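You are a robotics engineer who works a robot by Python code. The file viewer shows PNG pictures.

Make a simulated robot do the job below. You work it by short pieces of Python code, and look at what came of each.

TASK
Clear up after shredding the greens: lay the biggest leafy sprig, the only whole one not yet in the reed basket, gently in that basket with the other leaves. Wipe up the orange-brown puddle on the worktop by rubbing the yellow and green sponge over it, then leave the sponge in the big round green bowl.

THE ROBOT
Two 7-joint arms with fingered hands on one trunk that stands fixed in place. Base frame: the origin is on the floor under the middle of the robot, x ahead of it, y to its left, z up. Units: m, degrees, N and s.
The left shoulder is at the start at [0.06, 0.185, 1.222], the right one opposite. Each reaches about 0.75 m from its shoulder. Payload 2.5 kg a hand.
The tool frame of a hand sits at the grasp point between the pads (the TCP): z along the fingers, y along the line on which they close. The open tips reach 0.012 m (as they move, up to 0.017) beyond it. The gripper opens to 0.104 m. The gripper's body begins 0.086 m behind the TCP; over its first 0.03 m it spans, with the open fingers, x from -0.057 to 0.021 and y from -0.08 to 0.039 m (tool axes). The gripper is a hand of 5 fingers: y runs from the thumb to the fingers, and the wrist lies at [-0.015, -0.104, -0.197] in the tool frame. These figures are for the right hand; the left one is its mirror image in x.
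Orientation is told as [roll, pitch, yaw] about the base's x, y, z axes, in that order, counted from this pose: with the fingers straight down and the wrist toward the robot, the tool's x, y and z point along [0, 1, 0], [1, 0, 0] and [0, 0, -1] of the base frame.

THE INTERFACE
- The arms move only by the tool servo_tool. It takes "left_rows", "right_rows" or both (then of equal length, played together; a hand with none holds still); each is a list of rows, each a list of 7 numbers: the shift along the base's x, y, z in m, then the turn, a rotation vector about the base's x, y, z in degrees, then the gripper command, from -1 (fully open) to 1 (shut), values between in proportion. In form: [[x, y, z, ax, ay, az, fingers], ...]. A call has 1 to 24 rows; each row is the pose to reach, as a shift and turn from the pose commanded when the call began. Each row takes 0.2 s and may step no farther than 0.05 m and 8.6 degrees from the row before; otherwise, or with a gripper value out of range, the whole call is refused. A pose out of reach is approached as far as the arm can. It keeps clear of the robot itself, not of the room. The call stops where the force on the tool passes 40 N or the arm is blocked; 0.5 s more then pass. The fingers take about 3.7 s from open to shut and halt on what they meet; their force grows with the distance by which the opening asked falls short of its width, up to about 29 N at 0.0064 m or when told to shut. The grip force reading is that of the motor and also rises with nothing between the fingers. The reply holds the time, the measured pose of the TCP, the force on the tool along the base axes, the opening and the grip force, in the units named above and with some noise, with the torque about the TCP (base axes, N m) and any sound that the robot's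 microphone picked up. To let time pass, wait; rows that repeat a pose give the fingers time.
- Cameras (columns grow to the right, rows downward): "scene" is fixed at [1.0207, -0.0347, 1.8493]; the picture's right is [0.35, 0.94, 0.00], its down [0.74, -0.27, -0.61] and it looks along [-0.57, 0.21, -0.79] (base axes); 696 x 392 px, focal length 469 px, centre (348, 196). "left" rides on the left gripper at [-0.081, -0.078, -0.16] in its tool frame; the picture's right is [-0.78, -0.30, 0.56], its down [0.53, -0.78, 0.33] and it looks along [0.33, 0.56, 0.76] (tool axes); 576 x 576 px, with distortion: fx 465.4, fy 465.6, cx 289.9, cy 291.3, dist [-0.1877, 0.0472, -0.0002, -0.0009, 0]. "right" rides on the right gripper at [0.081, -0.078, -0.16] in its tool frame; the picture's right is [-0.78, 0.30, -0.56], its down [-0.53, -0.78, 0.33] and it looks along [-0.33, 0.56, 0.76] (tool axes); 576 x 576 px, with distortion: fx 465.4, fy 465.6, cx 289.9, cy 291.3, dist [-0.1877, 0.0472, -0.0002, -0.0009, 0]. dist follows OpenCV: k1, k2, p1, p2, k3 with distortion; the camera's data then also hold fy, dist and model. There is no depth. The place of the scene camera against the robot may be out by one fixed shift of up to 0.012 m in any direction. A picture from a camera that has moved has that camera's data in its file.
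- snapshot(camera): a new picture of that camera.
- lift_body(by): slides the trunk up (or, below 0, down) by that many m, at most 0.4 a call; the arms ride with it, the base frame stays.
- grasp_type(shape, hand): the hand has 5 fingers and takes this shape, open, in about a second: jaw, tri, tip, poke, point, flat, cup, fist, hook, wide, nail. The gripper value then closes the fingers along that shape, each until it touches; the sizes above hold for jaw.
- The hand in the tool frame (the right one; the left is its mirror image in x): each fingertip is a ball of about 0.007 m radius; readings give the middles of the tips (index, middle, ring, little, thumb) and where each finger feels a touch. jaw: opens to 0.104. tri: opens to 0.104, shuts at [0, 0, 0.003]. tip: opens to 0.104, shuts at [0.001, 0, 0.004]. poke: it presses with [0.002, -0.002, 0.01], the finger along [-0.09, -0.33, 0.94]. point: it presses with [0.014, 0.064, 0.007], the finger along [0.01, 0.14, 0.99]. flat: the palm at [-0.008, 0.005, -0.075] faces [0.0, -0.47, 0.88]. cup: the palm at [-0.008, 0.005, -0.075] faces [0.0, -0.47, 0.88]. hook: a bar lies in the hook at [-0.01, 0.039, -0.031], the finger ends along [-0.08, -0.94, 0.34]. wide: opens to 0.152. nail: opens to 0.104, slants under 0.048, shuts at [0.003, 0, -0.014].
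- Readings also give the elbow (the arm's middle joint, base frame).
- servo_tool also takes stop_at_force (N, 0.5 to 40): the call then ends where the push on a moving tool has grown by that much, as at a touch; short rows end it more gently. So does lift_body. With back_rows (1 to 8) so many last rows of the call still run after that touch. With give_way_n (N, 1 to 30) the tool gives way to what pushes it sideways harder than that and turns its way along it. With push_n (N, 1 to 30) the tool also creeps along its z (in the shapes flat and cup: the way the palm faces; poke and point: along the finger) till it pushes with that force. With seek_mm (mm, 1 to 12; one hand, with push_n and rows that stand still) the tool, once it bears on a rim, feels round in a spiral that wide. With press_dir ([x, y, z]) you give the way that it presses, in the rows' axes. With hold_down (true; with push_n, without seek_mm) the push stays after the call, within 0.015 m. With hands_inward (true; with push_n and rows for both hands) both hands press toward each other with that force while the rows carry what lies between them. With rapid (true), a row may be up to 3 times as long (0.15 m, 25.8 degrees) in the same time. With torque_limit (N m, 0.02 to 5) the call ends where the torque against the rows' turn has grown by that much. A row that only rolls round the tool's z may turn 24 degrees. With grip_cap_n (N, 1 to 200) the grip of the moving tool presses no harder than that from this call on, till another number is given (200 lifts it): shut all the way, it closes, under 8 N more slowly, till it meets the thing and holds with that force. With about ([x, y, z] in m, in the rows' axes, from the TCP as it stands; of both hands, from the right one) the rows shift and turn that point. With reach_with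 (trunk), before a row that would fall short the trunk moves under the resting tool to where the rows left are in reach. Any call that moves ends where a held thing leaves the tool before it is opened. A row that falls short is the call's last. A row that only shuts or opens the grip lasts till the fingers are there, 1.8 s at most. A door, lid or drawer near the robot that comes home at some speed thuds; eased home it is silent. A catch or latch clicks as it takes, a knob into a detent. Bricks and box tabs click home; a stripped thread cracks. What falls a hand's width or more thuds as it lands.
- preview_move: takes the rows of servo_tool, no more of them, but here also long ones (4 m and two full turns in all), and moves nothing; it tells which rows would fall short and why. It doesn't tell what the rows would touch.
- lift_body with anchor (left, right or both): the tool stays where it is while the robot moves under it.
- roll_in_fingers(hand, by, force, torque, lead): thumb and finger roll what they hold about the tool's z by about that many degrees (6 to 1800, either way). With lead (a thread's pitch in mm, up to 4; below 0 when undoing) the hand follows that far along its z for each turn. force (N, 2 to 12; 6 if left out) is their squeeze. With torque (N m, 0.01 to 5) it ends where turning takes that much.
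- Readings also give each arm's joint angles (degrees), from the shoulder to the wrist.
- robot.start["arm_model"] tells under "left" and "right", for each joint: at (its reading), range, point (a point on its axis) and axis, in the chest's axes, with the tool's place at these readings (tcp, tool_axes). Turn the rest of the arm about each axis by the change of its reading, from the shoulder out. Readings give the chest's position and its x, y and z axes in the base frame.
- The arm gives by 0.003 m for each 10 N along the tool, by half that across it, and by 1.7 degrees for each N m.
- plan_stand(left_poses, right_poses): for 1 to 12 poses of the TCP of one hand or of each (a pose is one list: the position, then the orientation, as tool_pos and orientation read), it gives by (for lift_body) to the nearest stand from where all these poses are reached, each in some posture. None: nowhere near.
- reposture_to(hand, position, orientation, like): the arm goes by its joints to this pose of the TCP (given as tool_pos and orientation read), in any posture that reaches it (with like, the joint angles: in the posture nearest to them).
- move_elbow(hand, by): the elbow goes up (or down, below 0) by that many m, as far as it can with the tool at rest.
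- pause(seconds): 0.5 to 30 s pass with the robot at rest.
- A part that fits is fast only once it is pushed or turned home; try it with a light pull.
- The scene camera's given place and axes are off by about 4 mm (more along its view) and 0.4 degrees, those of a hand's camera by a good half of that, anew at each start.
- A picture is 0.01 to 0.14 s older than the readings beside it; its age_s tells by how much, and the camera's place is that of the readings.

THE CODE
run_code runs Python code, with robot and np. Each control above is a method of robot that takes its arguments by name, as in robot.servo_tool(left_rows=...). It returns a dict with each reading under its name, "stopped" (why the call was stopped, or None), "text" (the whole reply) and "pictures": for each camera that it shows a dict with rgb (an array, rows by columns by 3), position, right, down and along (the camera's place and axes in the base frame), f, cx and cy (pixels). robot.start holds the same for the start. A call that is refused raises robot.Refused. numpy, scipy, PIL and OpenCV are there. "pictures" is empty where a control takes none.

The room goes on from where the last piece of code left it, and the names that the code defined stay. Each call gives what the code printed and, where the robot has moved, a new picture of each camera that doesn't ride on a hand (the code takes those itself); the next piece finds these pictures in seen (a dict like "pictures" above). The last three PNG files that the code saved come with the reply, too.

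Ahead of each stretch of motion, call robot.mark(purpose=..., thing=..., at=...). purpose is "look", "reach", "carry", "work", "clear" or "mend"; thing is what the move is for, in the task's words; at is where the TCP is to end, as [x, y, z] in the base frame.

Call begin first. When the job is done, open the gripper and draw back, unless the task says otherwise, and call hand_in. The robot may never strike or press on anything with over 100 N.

Request:
begin()

```text
The code runs in /workdir/runs/start0.
clock: 0.0
left_tool_pos: [0.2742, 0.3777, 1.2318]
left_orientation: [-0.2, 0.1, 0.0]
left_ft_force: [-0.6, 0.2, 0.0]
left_torque: [0.0, 0.0, 0.01]
left_gripper_width: 0.1038
left_grip_force: 0.1
left_shape: jaw
left_fingertips: [[-0.0064, 0.0576, 0.0031], [0.0109, 0.0599, 0.004], [0.0273, 0.0596, 0.0005], [0.0432, 0.0571, -0.0193], [0.0005, -0.0584, 0.0024]]
left_joint angles: [76.8, 108.7, -27.8, 116.3, 108.8, -95.3, 16.6]
left_elbow: [-0.0121, 0.4412, 1.2554]
right_tool_pos: [0.3807, 0.0278, 1.1938]
right_orientation: [0.0, 0.2, 0.0]
right_ft_force: [0.0, -0.1, 0.0]
right_torque: [0.02, -0.01, 0.0]
right_gripper_width: 0.1036
right_grip_force: 0.0
right_shape: jaw
right_fingertips: [[0.006, 0.0585, 0.0032], [-0.011, 0.059, 0.0037], [-0.0281, 0.0599, -0.0002], [-0.0433, 0.0566, -0.0184], [-0.0001, -0.0588, 0.0022]]
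right_joint angles: [121.6, 16.6, -83.1, 109.5, -93.2, 96.7, -87.5]
right_elbow: [0.2861, -0.2428, 1.3608]
trunk travel left (down, up): [-0.777, 0.073]
chest position: [0.003, 0.0022, 1.2218]
chest axes: [[1.0, 0.0, -0.0023], [0.0, 1.0, -0.002], [0.0023, 0.002, 1.0]]
at 0 s; pictures: scene
```

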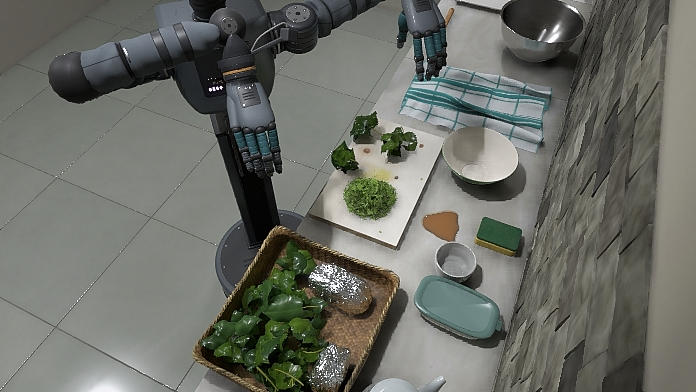

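```python
from PIL import Image
print(robot.start.keys())
p=robot.start['pictures']['scene']
print({k:v for k,v in p.items() if k!='rgb'})
Image.fromarray(p['rgb']).resize((2088,1176),Image.LANCZOS).save('s0.png')
for c in ['left','right']:
    r=robot.snapshot(camera=c)
    q=r['pictures'][c]
    print({k:v for k,v in q.items() if k!='rgb'})
    Image.fromarray(q['rgb']).resize((1152,1152),Image.LANCZOS).save(c+'0.png')
    globals()[c+'0']=q
scene0=p
print(robot.start['arm_model'])
```

```text
dict_keys(['stopped', 'text', 'clock', 'left_tool_pos', 'left_orientation', 'left_ft_force', 'left_torque', 'left_gripper_width', 'left_grip_force', 'left_shape', 'left_fingertips', 'left_joint angles', 'left_elbow', 'right_tool_pos', 'right_orientation', 'right_ft_force', 'right_torque', 'right_gripper_width', 'right_grip_force', 'right_shape', 'right_fingertips', 'right_joint angles', 'right_elbow', 'trunk travel left (down, up)', 'chest position', 'chest axes', 'pictures', 'arm_model'])
{'position': array([ 1.0207, -0.0347,  1.8493]), 'right': array([0.3467, 0.938 , 0.    ]), 'down': array([ 0.7435, -0.2748, -0.6097]), 'along': array([-0.5718,  0.2114, -0.7927]), 'f': 468.7, 'cx': 348.0, 'cy': 196.0, 'age_s': 0.104}
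{'position': array([0.1982, 0.295 , 1.3927]), 'right': array([-0.2965, -0.7767, -0.5558]), 'down': array([-0.7772,  0.5344, -0.3322]), 'along': array([ 0.555 ,  0.3335, -0.7621]), 'f': 465.4, 'cx': 289.9, 'cy': 291.3, 'fy': 465.6, 'dist': array([-0.1877,  0.0472, -0.0002, -0.0009,  0.    ]), 'model': 'radial', 'age_s': 0.13}
{'position': array([0.3049, 0.1087, 1.3535]), 'right': array([ 0.2954, -0.7757,  0.5576]), 'down': array([-0.7778, -0.5342, -0.3312]), 'along': array([ 0.5547, -0.336 , -0.7611]), 'f': 465.4, 'cx': 289.9, 'cy': 291.3, 'fy': 465.6, 'dist': array([-0.1877,  0.0472, -0.0002, -0.0009,  0.    ]), 'model': 'radial', 'age_s': 0.103}
{'left': {'at': [76.78, 108.72, -27.78, 116.3, 108.79, -95.35, 16.63], 'range': [[-66.0, 170.0], [-23.0, 147.0], [-147.0, 147.0], [2.0, 144.0], [-164.0, 164.0], [-115.0, 115.0], [-172.0, 172.0]], 'point': [[0.0572, 0.1224, 0.0003], [0.0572, 0.1826, 0.0005], [0.0319, 0.2593, 0.0065], [-0.0146, 0.4412, 0.0358], [0.0428, 0.4361, 0.097], [0.1648, 0.3864, 0.2097], [0.198, 0.3865, 0.1659]], 'axis': [[0.0, -1.0, -0.002], [0.2264, -0.0019, 0.974], [0.3127, -0.9469, -0.0745], [0.7107, 0.2853, -0.6431], [-0.7035, 0.2868, -0.6502], [-0.2279, -0.9577, -0.1759], [-0.6047, -0.0024, 0.7965]], 'slides': [False, False, False, False, False, False, False], 'tcp': [0.2699, 0.372, 0.0128], 'tool_axes': [[-0.0001, 1.0, 0.0029], [1.0, 0.0001, 0.0036], [0.0036, 0.0029, -1.0]]}, 'right': {'at': [121.64, 16.59, -83.13, 109.52, -93.16, 96.69, -87.52], 'range': [[-66.0, 170.0], [-23.0, 147.0], [-147.0, 147.0], [2.0, 144.0], [-164.0, 164.0], [-115.0, 115.0], [-172.0, 172.0]], 'point': [[0.0572, -0.1272, -0.0002], [0.0572, -0.1874, -0.0003], [0.1232, -0.2106, 0.0406], [0.2808, -0.2457, 0.1409], [0.2888, -0.1638, 0.1578], [0.2707, 0.0082, 0.1699], [0.3039, 0.0083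, 0.1261]], 'axis': [[0.0, -1.0, -0.002], [0.5265, 0.0017, -0.8502], [0.8148, -0.2864, 0.504], [-0.5517, -0.1163, 0.8259], [-0.1045, 0.9921, 0.0699], [-0.7958, -0.0412, -0.6042], [0.6046, 0.0023, -0.7965]], 'slides': [False, False, False, False, False, False, False], 'tcp': [0.3758, 0.0238, -0.0269], 'tool_axes': [[0.0002, 1.0, 0.0031], [1.0, -0.0002, 0.0035], [0.0035, 0.0031, -1.0]]}}
at 0 s; pictures: left0.png, right0.png
```

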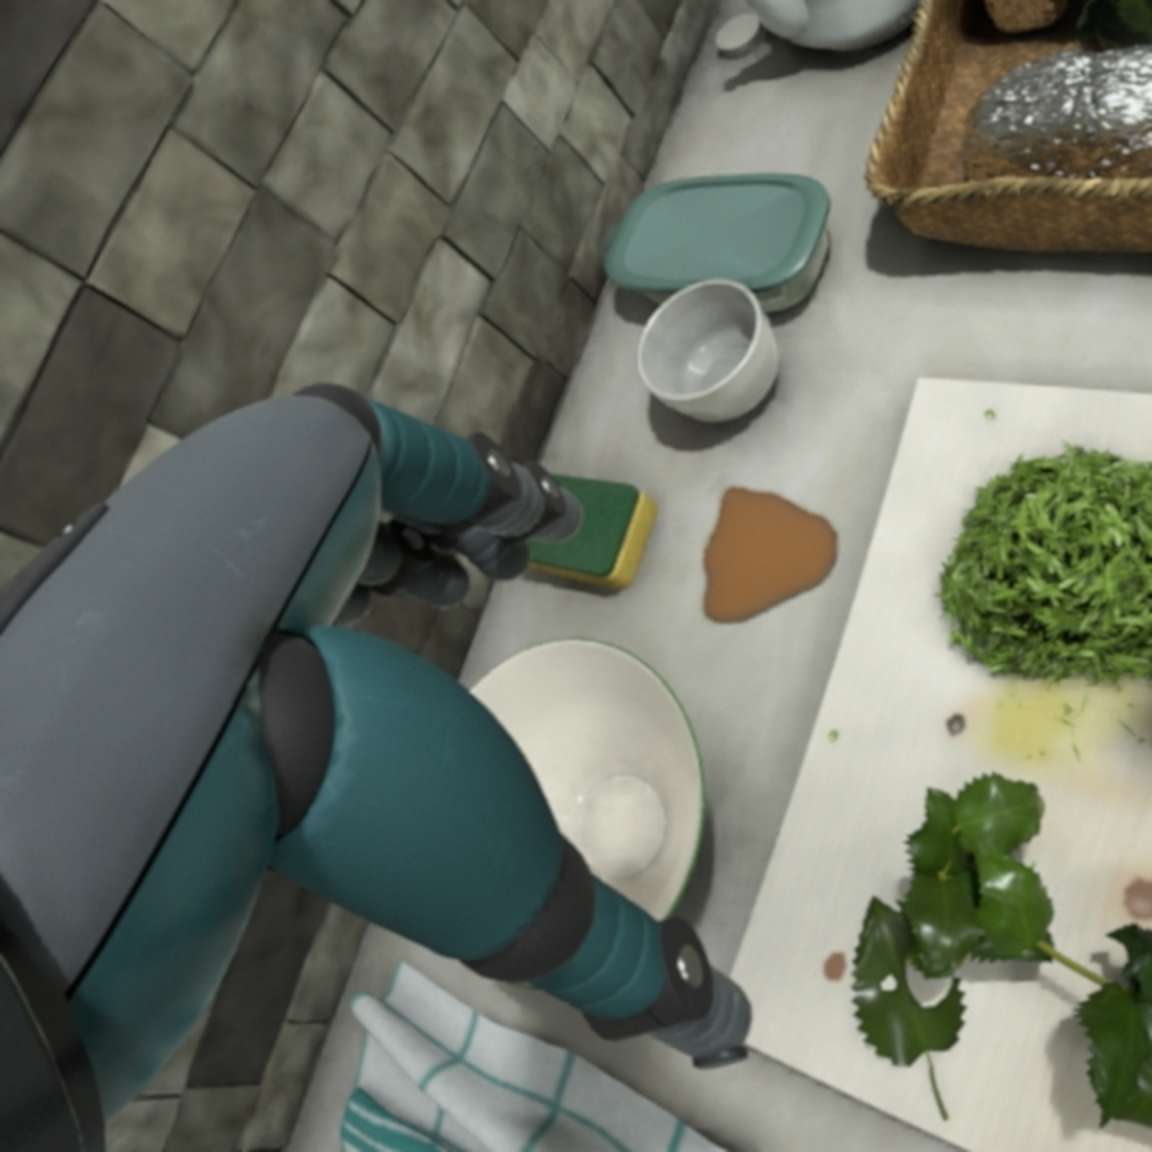

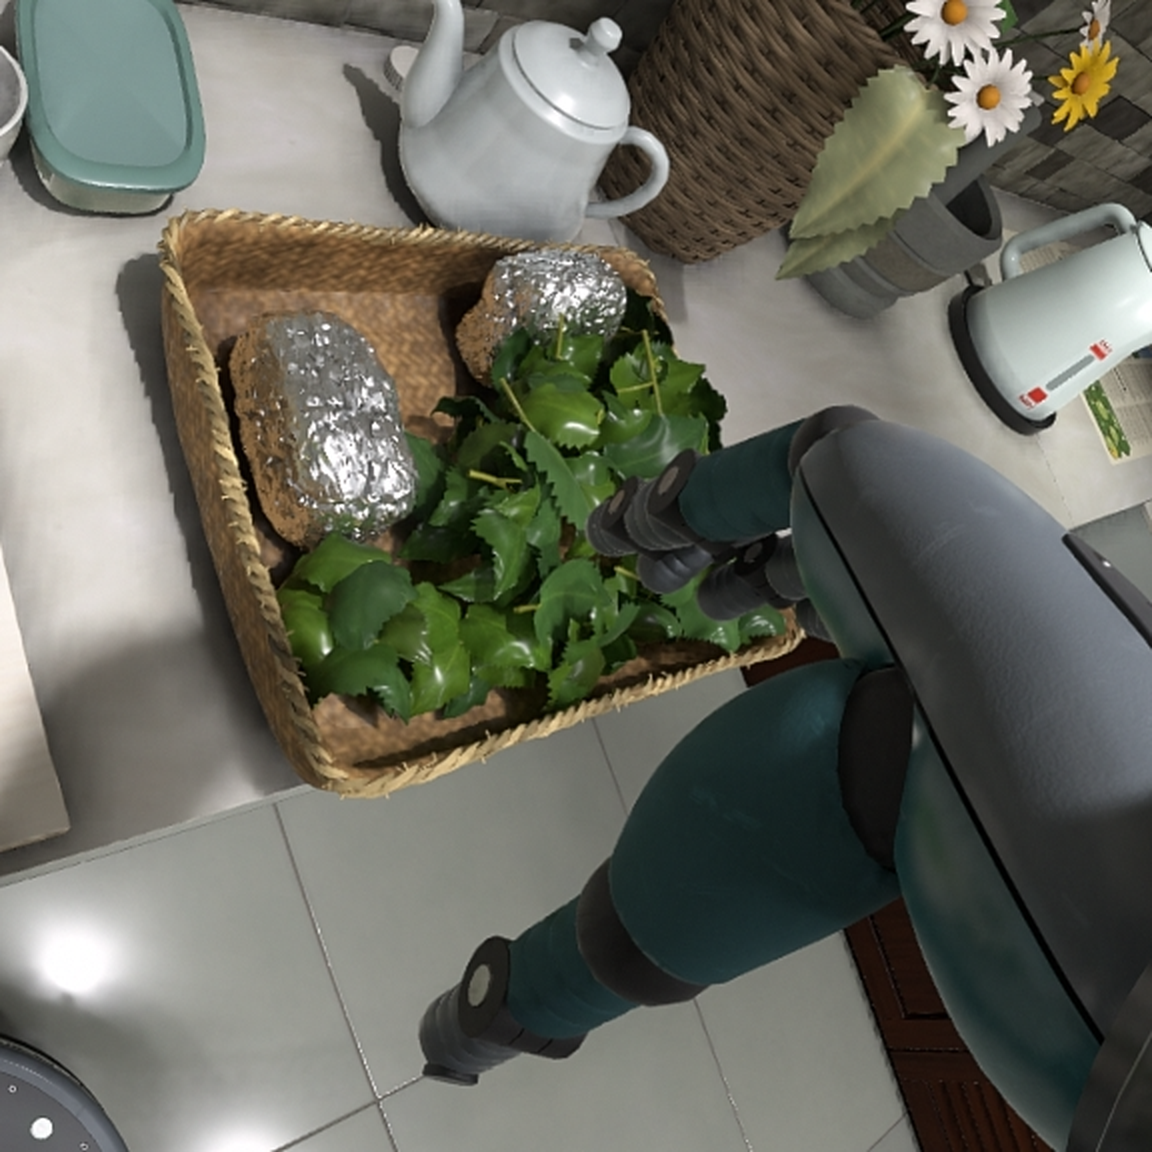

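View /workdir/runs/start0/s0.png

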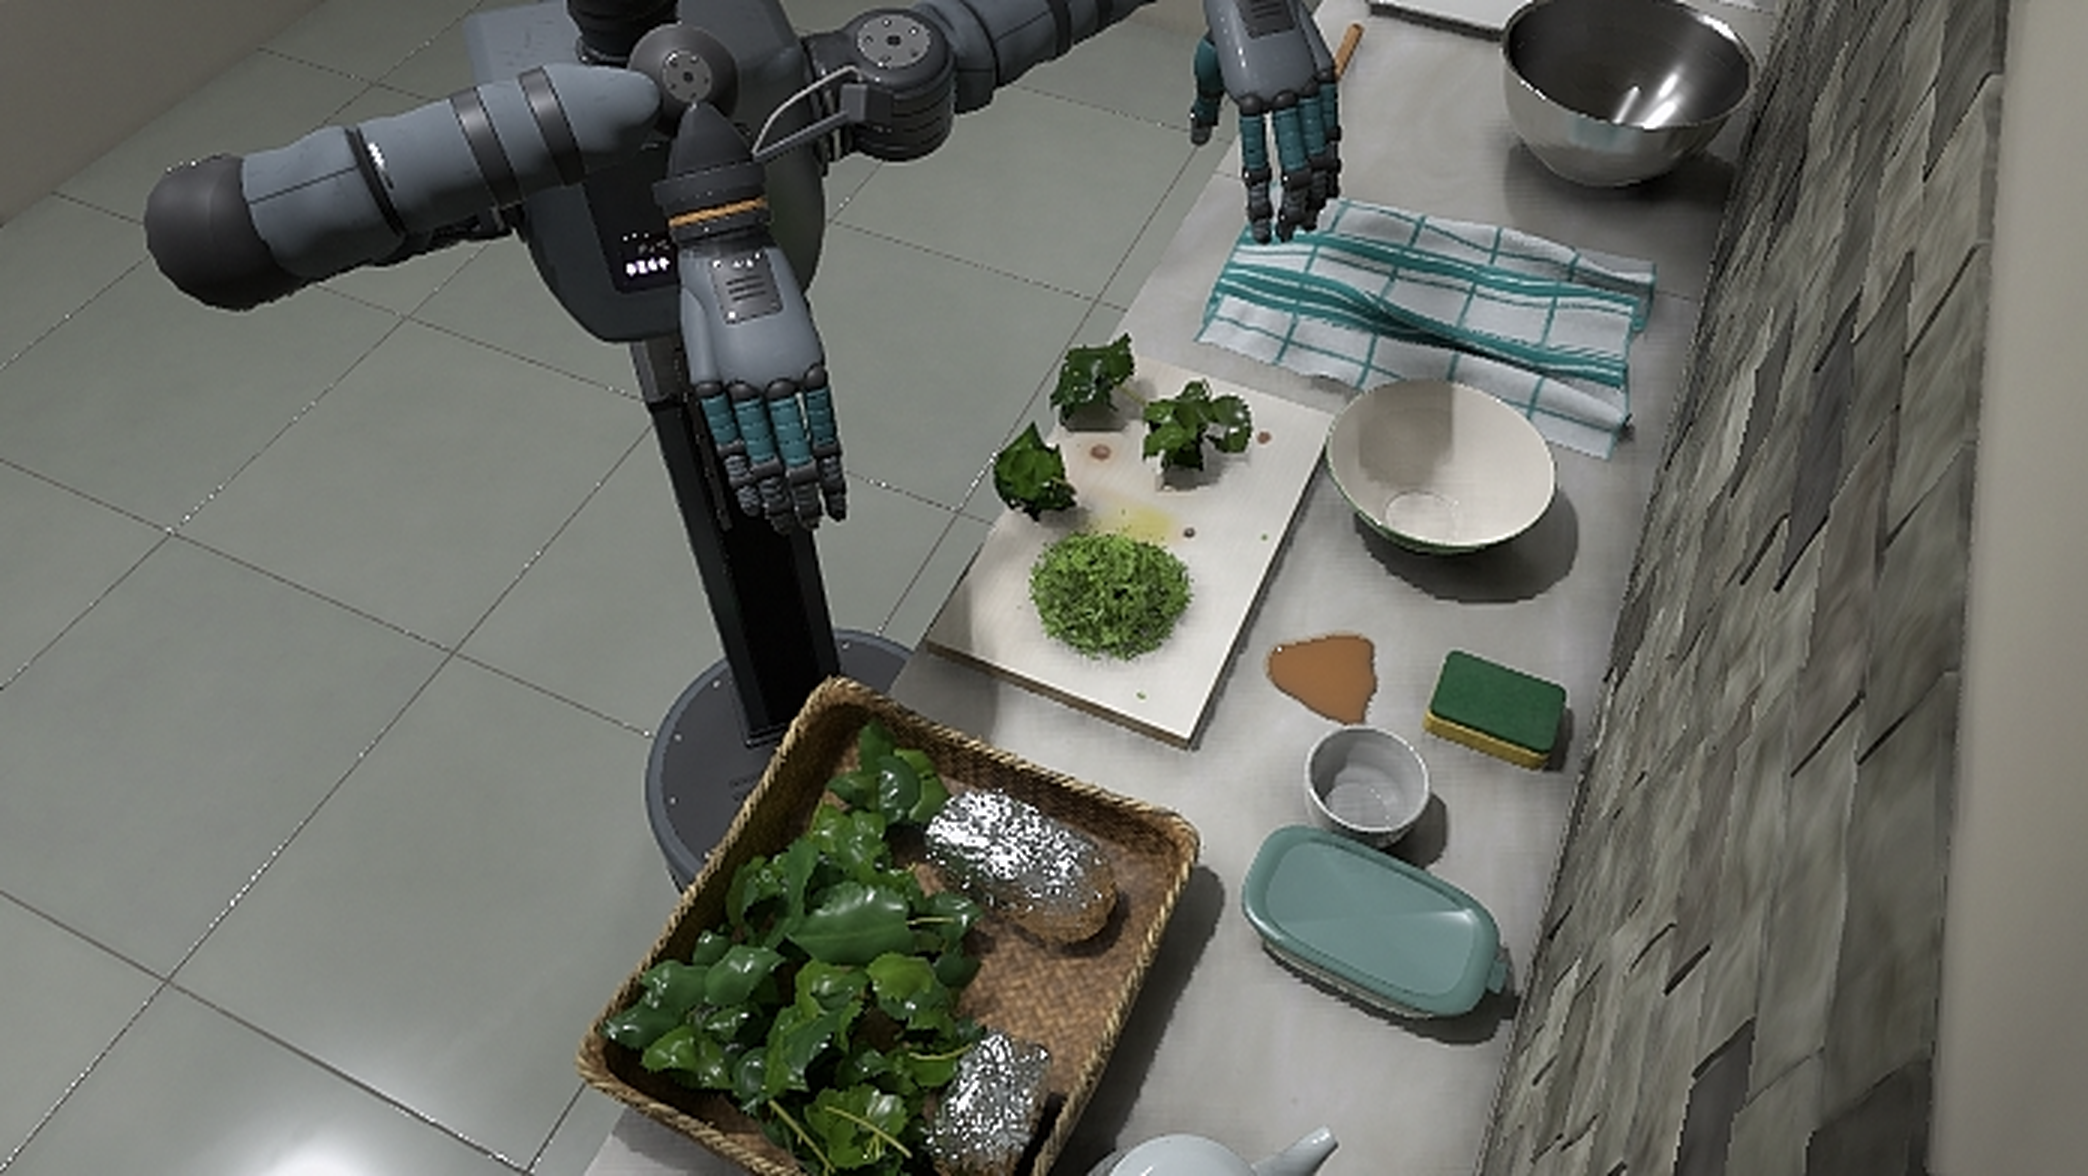

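```python
import cv2
def ray(p,u,v):
    if 'dist' in p:
        K=np.array([[p['f'],0,p['cx']],[0,p['fy'],p['cy']],[0,0,1]])
        x,y=cv2.undistortPointsIter(np.array([[[u,v]]],float),K,np.array(p['dist']),None,None,(3,100,1e-9))[0,0]
    else:
        x,y=(u-p['cx'])/p['f'],(v-p['cy'])/p['f']
    d=p['along']+x*p['right']+y*p['down']
    return np.array(p['position']),d/np.linalg.norm(d)
def onz(p,u,v,z):
    o,d=ray(p,u,v); return o+d*(z-o[2])/d[2]
def proj(p,P):
    q=np.array(P,float)-p['position']; x,y,z=q@p['right'],q@p['down'],q@p['along']
    x/=z;y/=z
    if 'dist' in p:
        k1,k2,p1,p2,k3=p['dist'];r2=x*x+y*y;s=1+k1*r2+k2*r2*r2
        x,y=x*s+2*p1*x*y+p2*(r2+2*x*x),y*s+p1*(r2+2*y*y)+2*p2*x*y
        return np.array([p['cx']+p['f']*x,p['cy']+p['fy']*y])
    return np.array([p['cx']+p['f']*x,p['cy']+p['f']*y])
def tri(*obs):
    A=np.zeros((3,3));b=np.zeros(3);R=[]
    for p,u,v in obs:
        o,d=ray(p,u,v);M=np.eye(3)-np.outer(d,d);A+=M;b+=M@o;R.append((M,o))
    X=np.linalg.solve(A,b)
    return X.round(4),[round(float(np.linalg.norm(M@(X-o))),4) for M,o in R]
def crop(p,box,s,name):
    im=Image.fromarray(p['rgb']).crop(box); im.resize((im.width*s,im.height*s),Image.BICUBIC).save(name)
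S=lambda u,v:(scene0,u/3-.33,v/3-.33)
L=lambda u,v:(left0,u/2-.25,v/2-.25)
Rr=lambda u,v:(right0,u/2-.25,v/2-.25)
print('board corner far right',tri(S(1189,738),L(918,378)))
print('board corner near right',tri(S(927,642),Rr(68,829)))
print('green dot',tri(S(1141,695),L(990,413)))
print('green dot2',tri(S(1264,537),L(833,736)))
print('knot',tri(S(1189,533),L(955,724)))
print('knot2',tri(S(1264,437),L(834,966)))
print('puddle tip',tri(S(1268,668),L(836,545)))
print('basket corner',tri(S(1195,830),L(872,187),Rr(170,228)))
print('basket corner near',tri(S(835,680),Rr(335,790)))
print('basket corner near2',tri(S(582,1070),Rr(800,640)))
print('sponge',tri(S(1452,651),L(612,577)))
print('sponge',tri(S(1428,708),L(640,487)))
acc=[]
for i in range(8):
    acc.append(robot.snapshot(camera='scene')['pictures']['scene']['rgb'].astype(float))
sc=dict(scene0); sc['rgb']=np.mean(acc,0).astype(np.uint8)
crop(sc,(315,95,445,195),10,'a.png')
crop(left0,(400,370,576,576),6,'b.png')
```

```text
board corner far right (array([0.5256, 0.259 , 0.9245]), [0.0067, 0.0067])
board corner near right (array([0.3642, 0.1017, 0.9156]), [0.0037, 0.0037])
green dot (array([0.4774, 0.2392, 0.9267]), [0.0065, 0.0065])
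green dot2 (array([0.3654, 0.4009, 0.924 ]), [0.0057, 0.0057])
knot (array([0.3386, 0.3424, 0.9245]), [0.0061, 0.0061])
knot2 (array([0.259 , 0.4519, 0.9233]), [0.0061, 0.0061])
puddle tip (array([0.4754, 0.3532, 0.9014]), [0.007, 0.007])
basket corner (array([0.6212, 0.2154, 0.9741]), [0.0079, 0.0067, 0.0029])
basket corner near (array([0.4186, 0.0181, 0.9805]), [0.0034, 0.0034])
basket corner near2 (array([ 0.6411, -0.2069,  0.9766]), [0.0059, 0.0059])
sponge (array([0.5291, 0.4844, 0.9292]), [0.0083, 0.0083])
sponge (array([0.5717, 0.4389, 0.934 ]), [0.0066, 0.0066])
at 0 s; pictures: a.png, b.png
```

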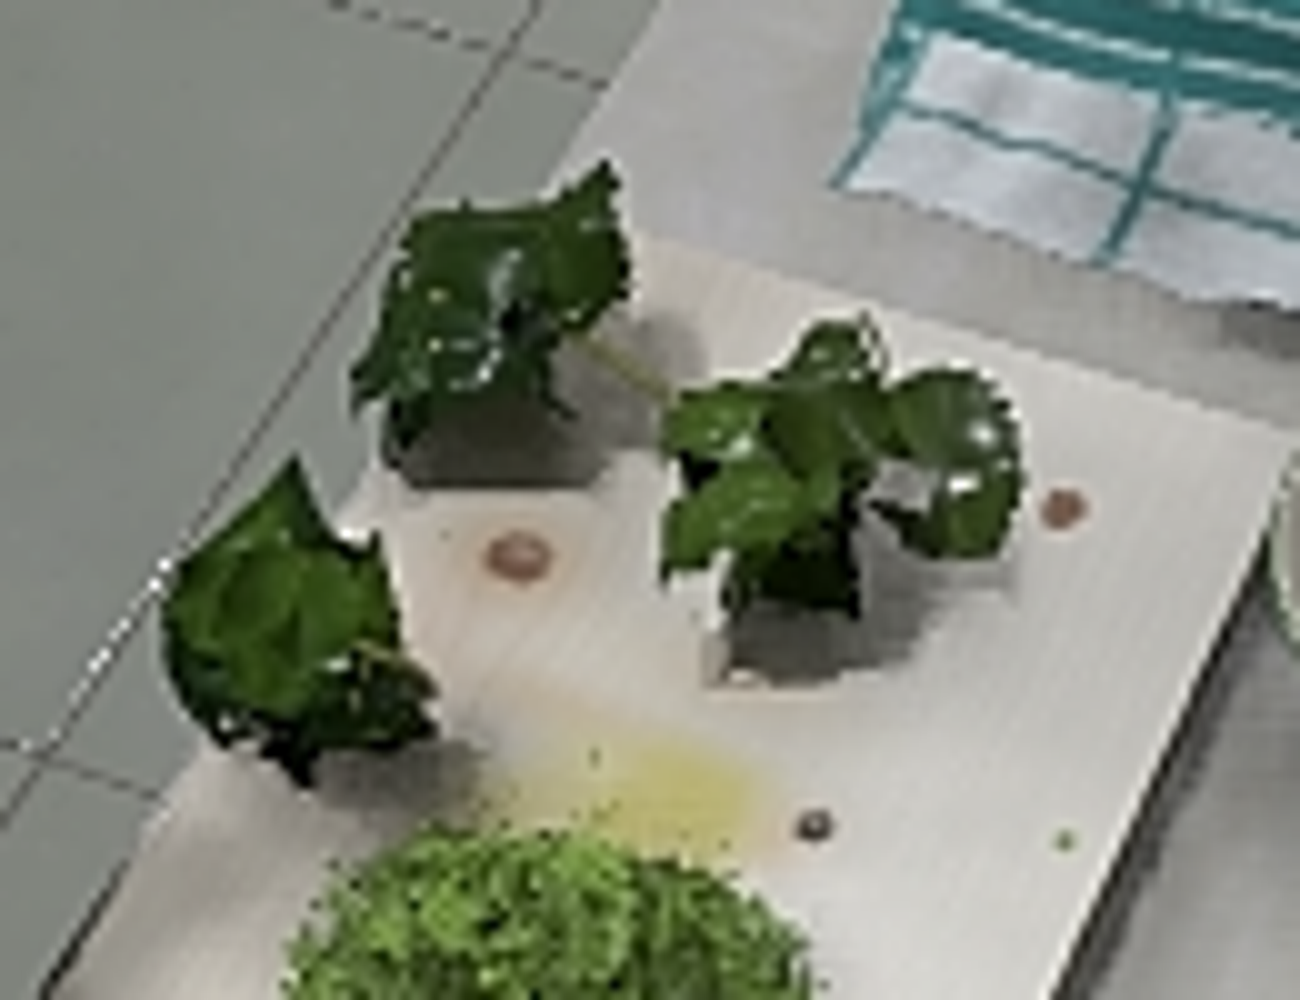

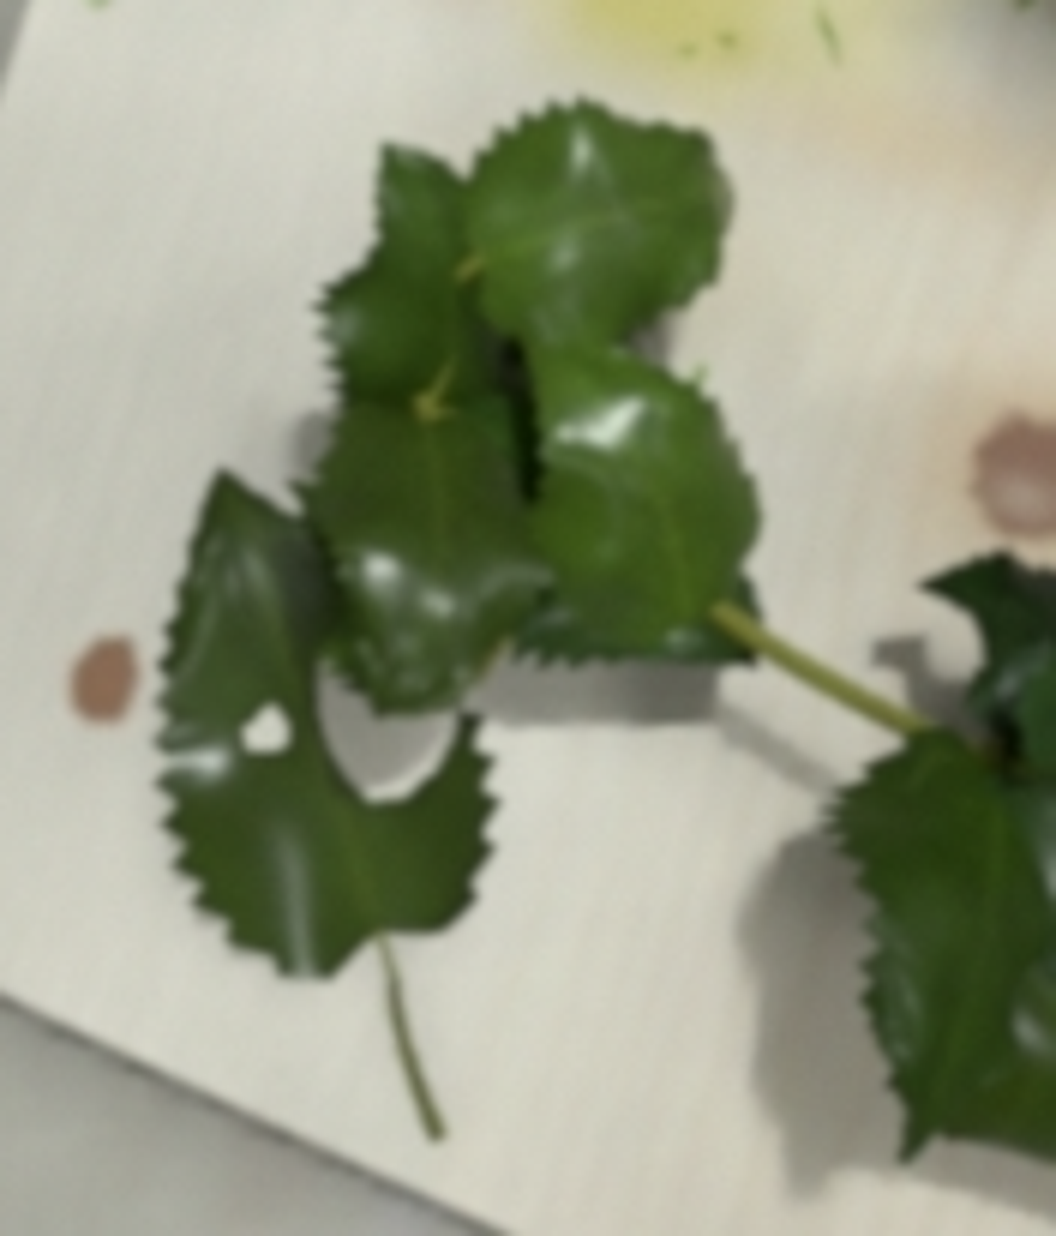

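```python
from scipy.spatial.transform import Rotation as Ro
from scipy.optimize import least_squares
R0=np.array([[0,1,0],[1,0,0],[0,0,-1.]]).T
def toolR(rpy): return Ro.from_euler('xyz',rpy,degrees=True).as_matrix()@R0
st=robot.start
def tips(r,h): return np.array(r[h+'_tool_pos'])+np.array(r[h+'_fingertips'])@toolR(r[h+'_orientation']).T
from PIL import ImageDraw
def mark(p,box,s,pts,name):
    im=Image.fromarray(p['rgb']).crop(box); im=im.resize((im.width*s,im.height*s),Image.BICUBIC)
    d=ImageDraw.Draw(im)
    for i,P in enumerate(pts):
        u,v=proj(p,P); u=(u+.5-box[0])*s; v=(v+.5-box[1])*s
        d.ellipse([u-4,v-4,u+4,v+4],outline='red',width=2); d.text((u+6,v),str(i),fill='red')
    im.save(name)
mark(sc,(225,135,305,195),12,tips(st,'right'),'a.png')
mark(sc,(385,25,465,95),12,tips(st,'left'),'b.png')
print([proj(sc,t).round(1) for t in tips(st,'right')])
print([proj(sc,t).round(1) for t in tips(st,'left')])
mark(left0,(0,0,576,576),2,tips(st,'left'),'c.png')
```

```text
[array([273.9, 169.3]), array([265.1, 172.1]), array([255.8, 173.6]), array([245.5, 168. ]), array([255.8, 127.8])]
[array([416.5,  77.7]), array([424.4,  76.9]), array([431.7,  73.7]), array([439.5,  63.4]), array([396.8,  45.3])]
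at 0 s; pictures: a.png, b.png, c.png
```

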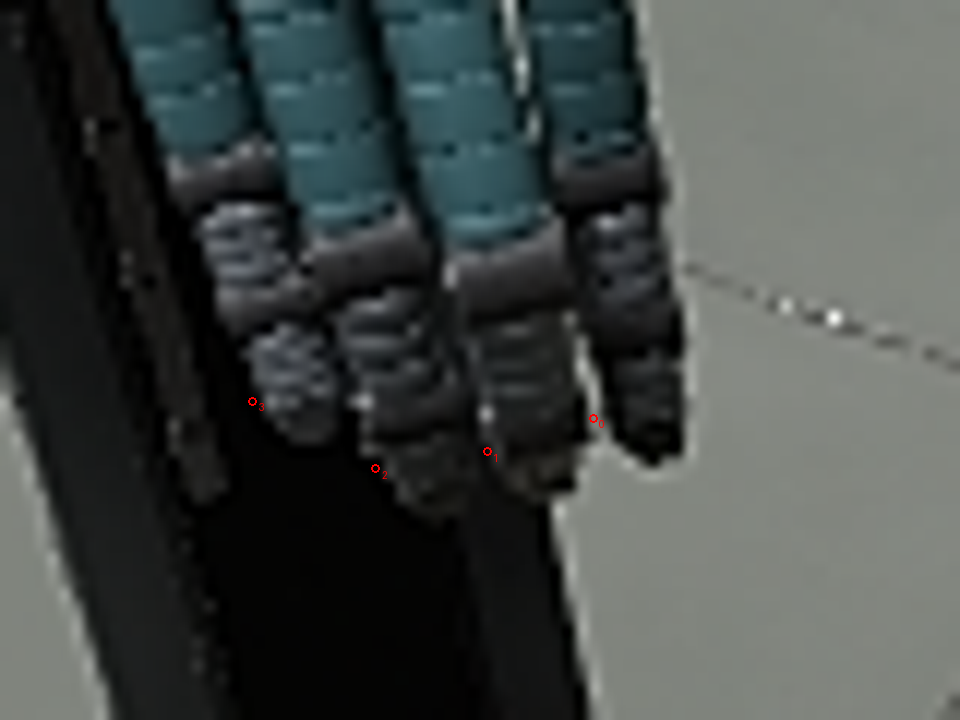

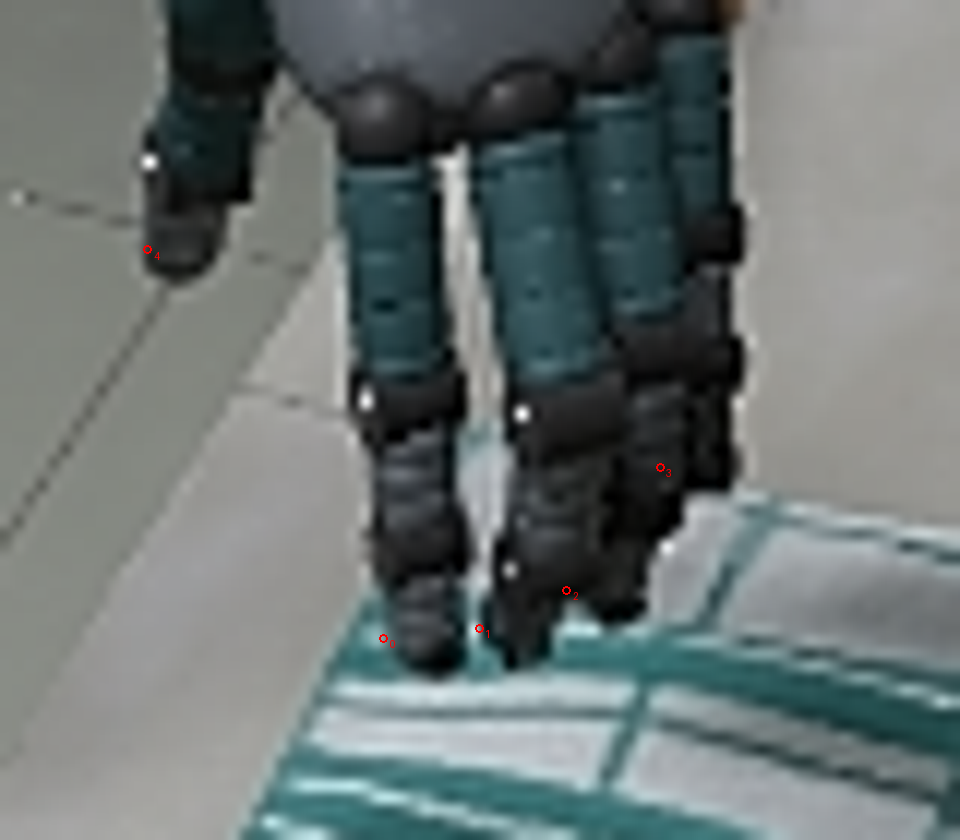

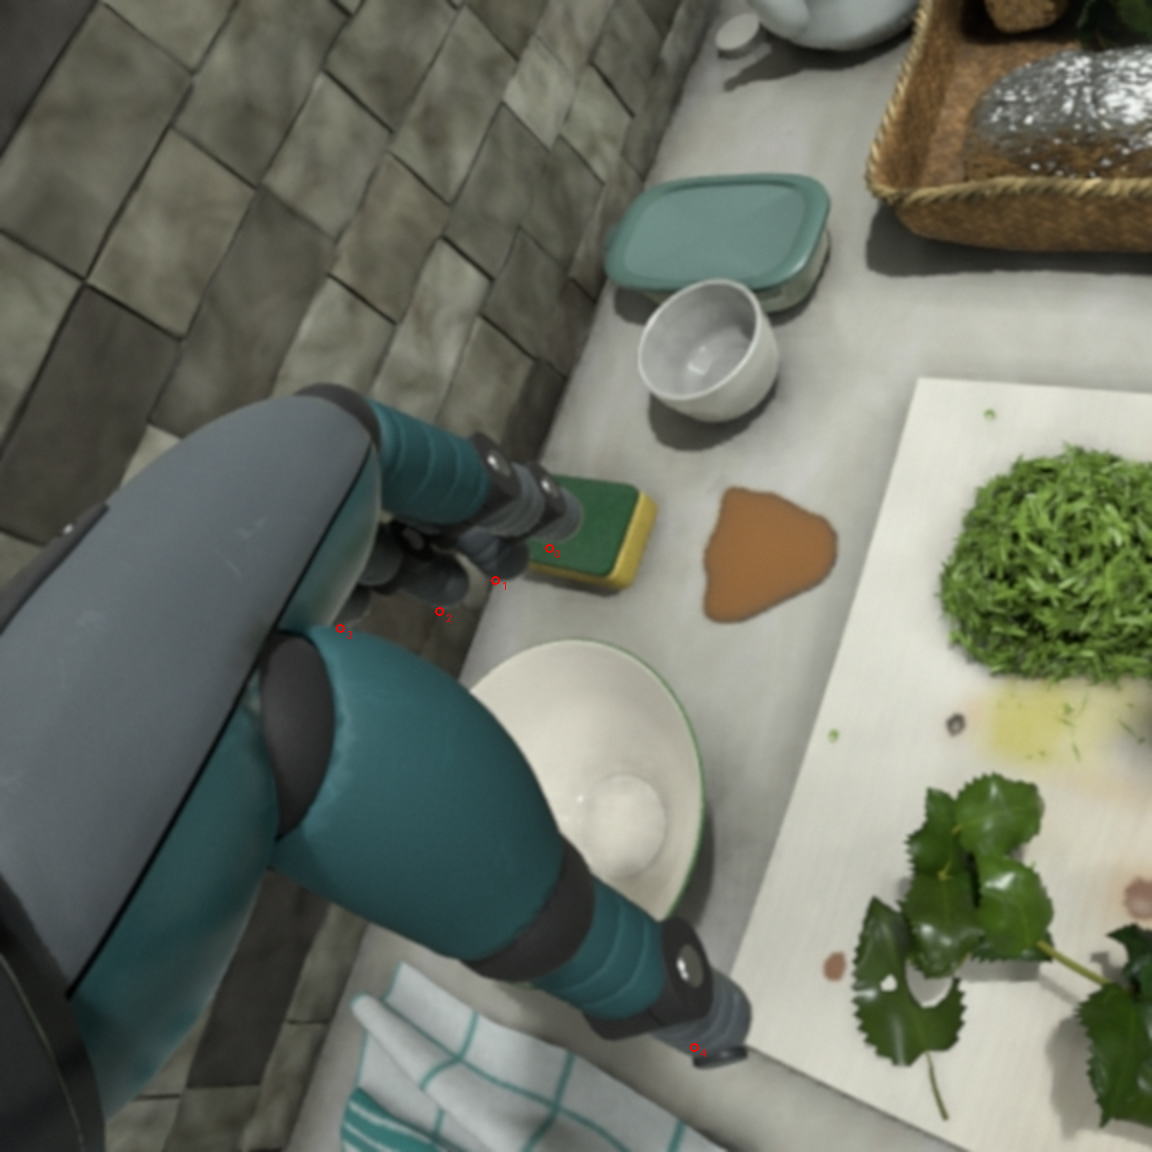

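```python
mark(right0,(180,200,420,560),4,tips(st,'right'),'a.png')
mark(left0,(150,200,400,560),4,tips(st,'left'),'b.png')
```

```text
at 0 s; pictures: a.png, b.png
```

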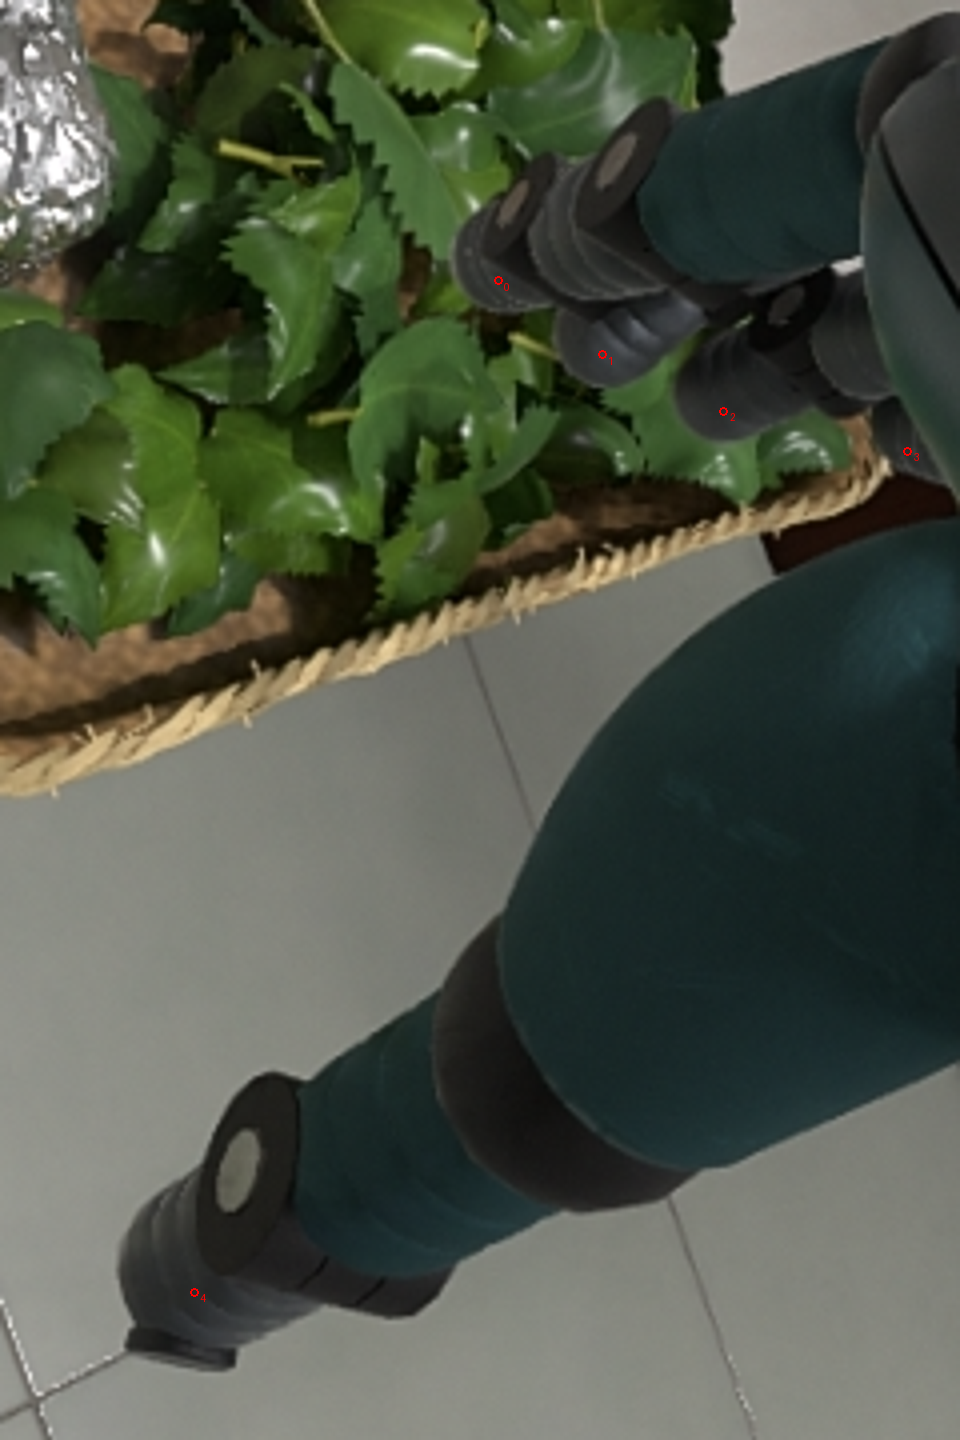

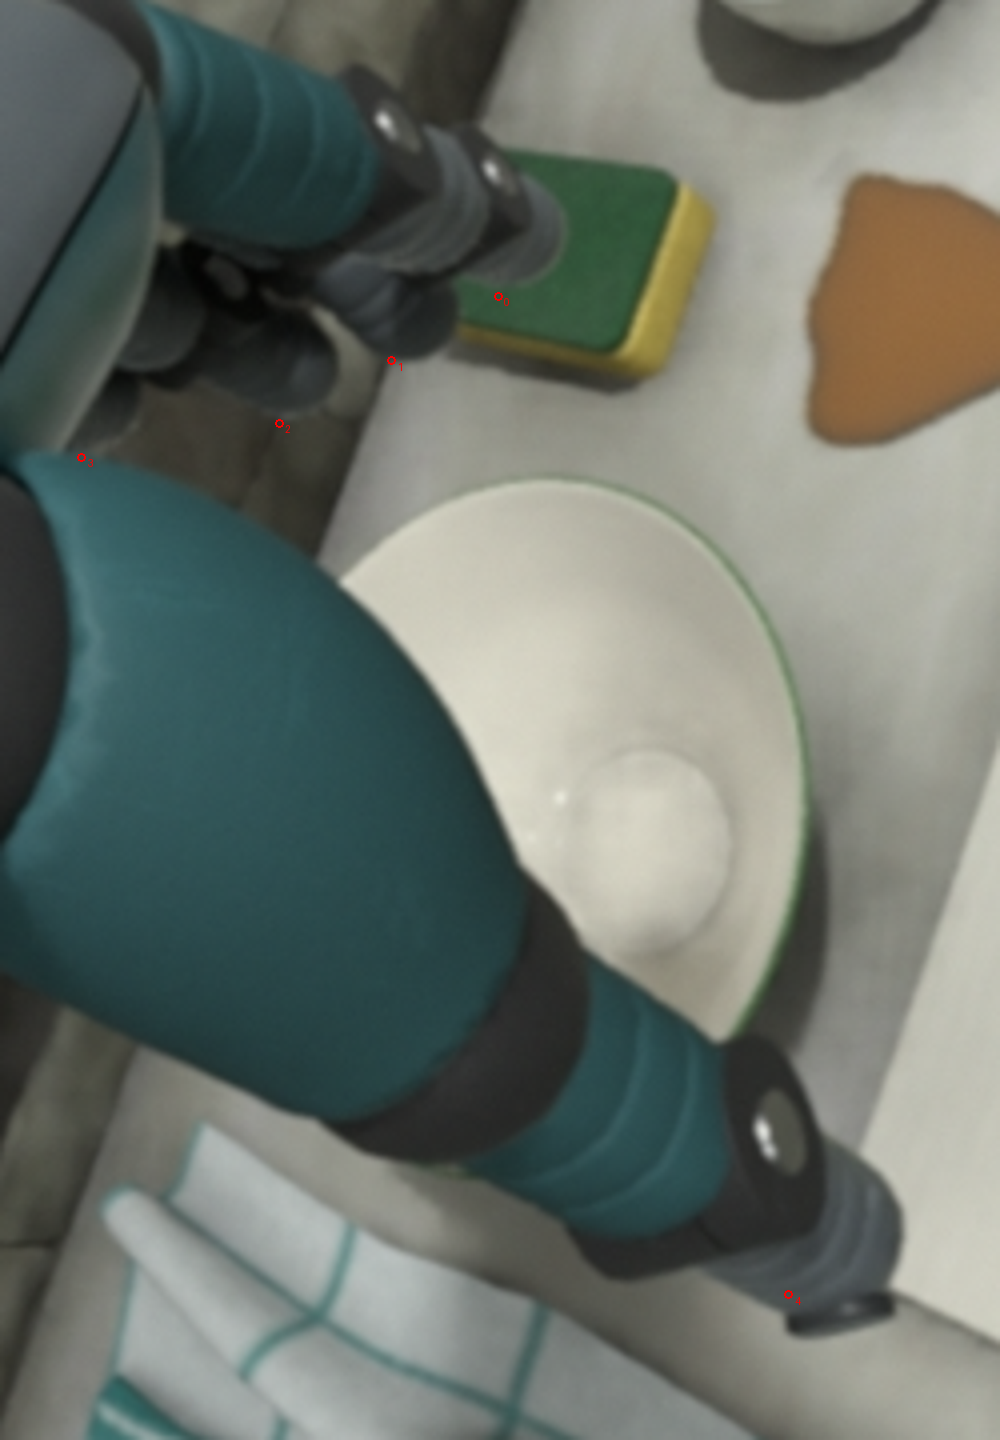

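```python
def corr(p,x):
    # x: shift (cam axes), rot vec (cam axes, rad)
    A=np.array([p['right'],p['down'],p['along']]).T
    q=dict(p); q['position']=p['position']+A@x[:3]
    B=A@Ro.from_rotvec(x[3:6]).as_matrix()
    q['right'],q['down'],q['along']=B.T
    return q
def px(u,v,box,s): return (box[0]+u/s-.5,box[1]+v/s-.5)
tr,tl=tips(st,'right'),tips(st,'left')
known=[]
for i,uv in zip([0,1,2,4],[(503,262),(604,338),(725,390),(190,1270)]): known.append(('right',right0,px(*uv,(180,200),4),tr[i],2))
for i,uv in zip([0,1,2,4],[(516,233),(410,310),(287,362),(833,1240)]): known.append(('left',left0,px(*uv,(150,200),4),tl[i],2))
for i,uv in zip([0,1,2,3],[(645,428),(540,462),(432,480),(302,410)]): known.append(('scene',scene0,px(*uv,(225,135),12),tr[i],.7))
for i,uv in zip([0,1,2,4],[(428,642),(520,632),(613,592),(182,247)]): known.append(('scene',scene0,px(*uv,(385,25),12),tl[i],.7))
nm=lambda p:'scene' if p is scene0 else ('left' if p is left0 else 'right')
ties=[[S(1189,738),L(918,378)],[S(927,642),Rr(68,829)],[S(1141,695),L(990,413)],[S(1264,537),L(833,736)],[S(1189,533),L(955,724)],[S(1264,437),L(834,966)],
 [S(1268,668),L(836,545)],[S(1195,830),L(872,187),Rr(170,228)],[S(835,680),Rr(335,790)]]
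ties=[[(nm(p),p,(u,v)) for p,u,v in t] for t in ties]
tw=[1,1,.7,.7,.7,.7,2,2.5,2.5]
onboard=[0,1,2,3,4,5]
def fit():
    X0=np.array([tri(*[(p,*uv) for _,p,uv in t])[0] for t in ties])
    def res(x):
        C={'scene':x[:6],'left':x[6:12],'right':x[12:18]};X=x[19:].reshape(-1,3);r=[]
        r+=list(x[:3]/.008)+list(x[3:6]/np.radians(.4))
        for k in(6,12): r+=list(x[k:k+3]/.003)+list(x[k+3:k+6]/np.radians(.25))
        for n,p,uv,P,s in known: r+=list((proj(corr(p,C[n]),P)-uv)/s)
        for t,P,w in zip(ties,X,tw):
            for n,p,uv in t: r+=list((proj(corr(p,C[n]),P)-uv)/w)
        r+=list((X[onboard,2]-x[18])/.0007)
        return np.array(r)
    s=least_squares(res,np.r_[np.zeros(18),.92,X0.ravel()],x_scale=.005)
    x=s.x;print(s.cost,len(s.fun));print(x[:18].reshape(3,6).round(4),x[18]);print(x[19:].reshape(-1,3).round(4))
    return {'scene':x[:6],'left':x[6:12],'right':x[12:18]}
C=fit()
sC,lC,rC=corr(sc,C['scene']),corr(left0,C['left']),corr(right0,C['right'])
def projN(p,P):
    q=P-p['position']; z=q@p['along']; x=q@p['right']/z;y=q@p['down']/z
    if 'dist' in p:
        k1,k2,p1,p2,k3=p['dist'];r2=x*x+y*y;s=1+k1*r2+k2*r2*r2
        x,y=x*s+2*p1*x*y+p2*(r2+2*x*x),y*s+p1*(r2+2*y*y)+2*p2*x*y
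    return p['cx']+p['f']*x,p['cy']+p.get('fy',p['f'])*y
def top(p,z,xr,yr,res,name,grid=.05):
    xs=np.arange(xr[1],xr[0],-res);ys=np.arange(yr[1],yr[0],-res)
    X,Y=np.meshgrid(xs,ys,indexing='ij');u,v=projN(p,np.stack([X,Y,np.full_like(X,z)],-1))
    im=Image.fromarray(cv2.remap(p['rgb'],u.astype('f4'),v.astype('f4'),cv2.INTER_CUBIC));d=ImageDraw.Draw(im,'RGBA')
    for x in np.arange(np.ceil(xr[0]/grid)*grid,xr[1],grid):
        r=(xr[1]-x)/res;d.line([0,r,im.width,r],fill=(255,0,0,70));d.text((2,r),'x%.2f'%x,fill='blue')
    for y in np.arange(np.ceil(yr[0]/grid)*grid,yr[1],grid):
        c=(yr[1]-y)/res;d.line([c,0,c,im.height],fill=(255,0,0,70));d.text((c,2),'y%.2f'%y,fill='blue')
    im.save(name)
top(sC,.91,(0.05,.9),(-.25,.8),.0008,'a.png')
top(lC,.91,(0.05,.9),(-.25,.8),.0008,'b.png')
```

```text
8.206161062566704 94
[[-0.007  -0.0015 -0.0001 -0.0006 -0.0013  0.0036]
 [-0.0029  0.0062  0.0028 -0.0031  0.0019  0.0017]
 [ 0.0001  0.0022  0.0003  0.     -0.0007 -0.0005]] 0.9196049916666504
[[0.5197 0.2593 0.9195]
 [0.3612 0.0971 0.9195]
 [0.4723 0.2394 0.9197]
 [0.3595 0.402  0.9196]
 [0.3327 0.3433 0.9196]
 [0.2533 0.4526 0.9197]
 [0.4695 0.3535 0.8957]
 [0.6184 0.2147 0.9695]
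 [0.4156 0.0139 0.9809]]
at 0 s; pictures: a.png, b.png
```

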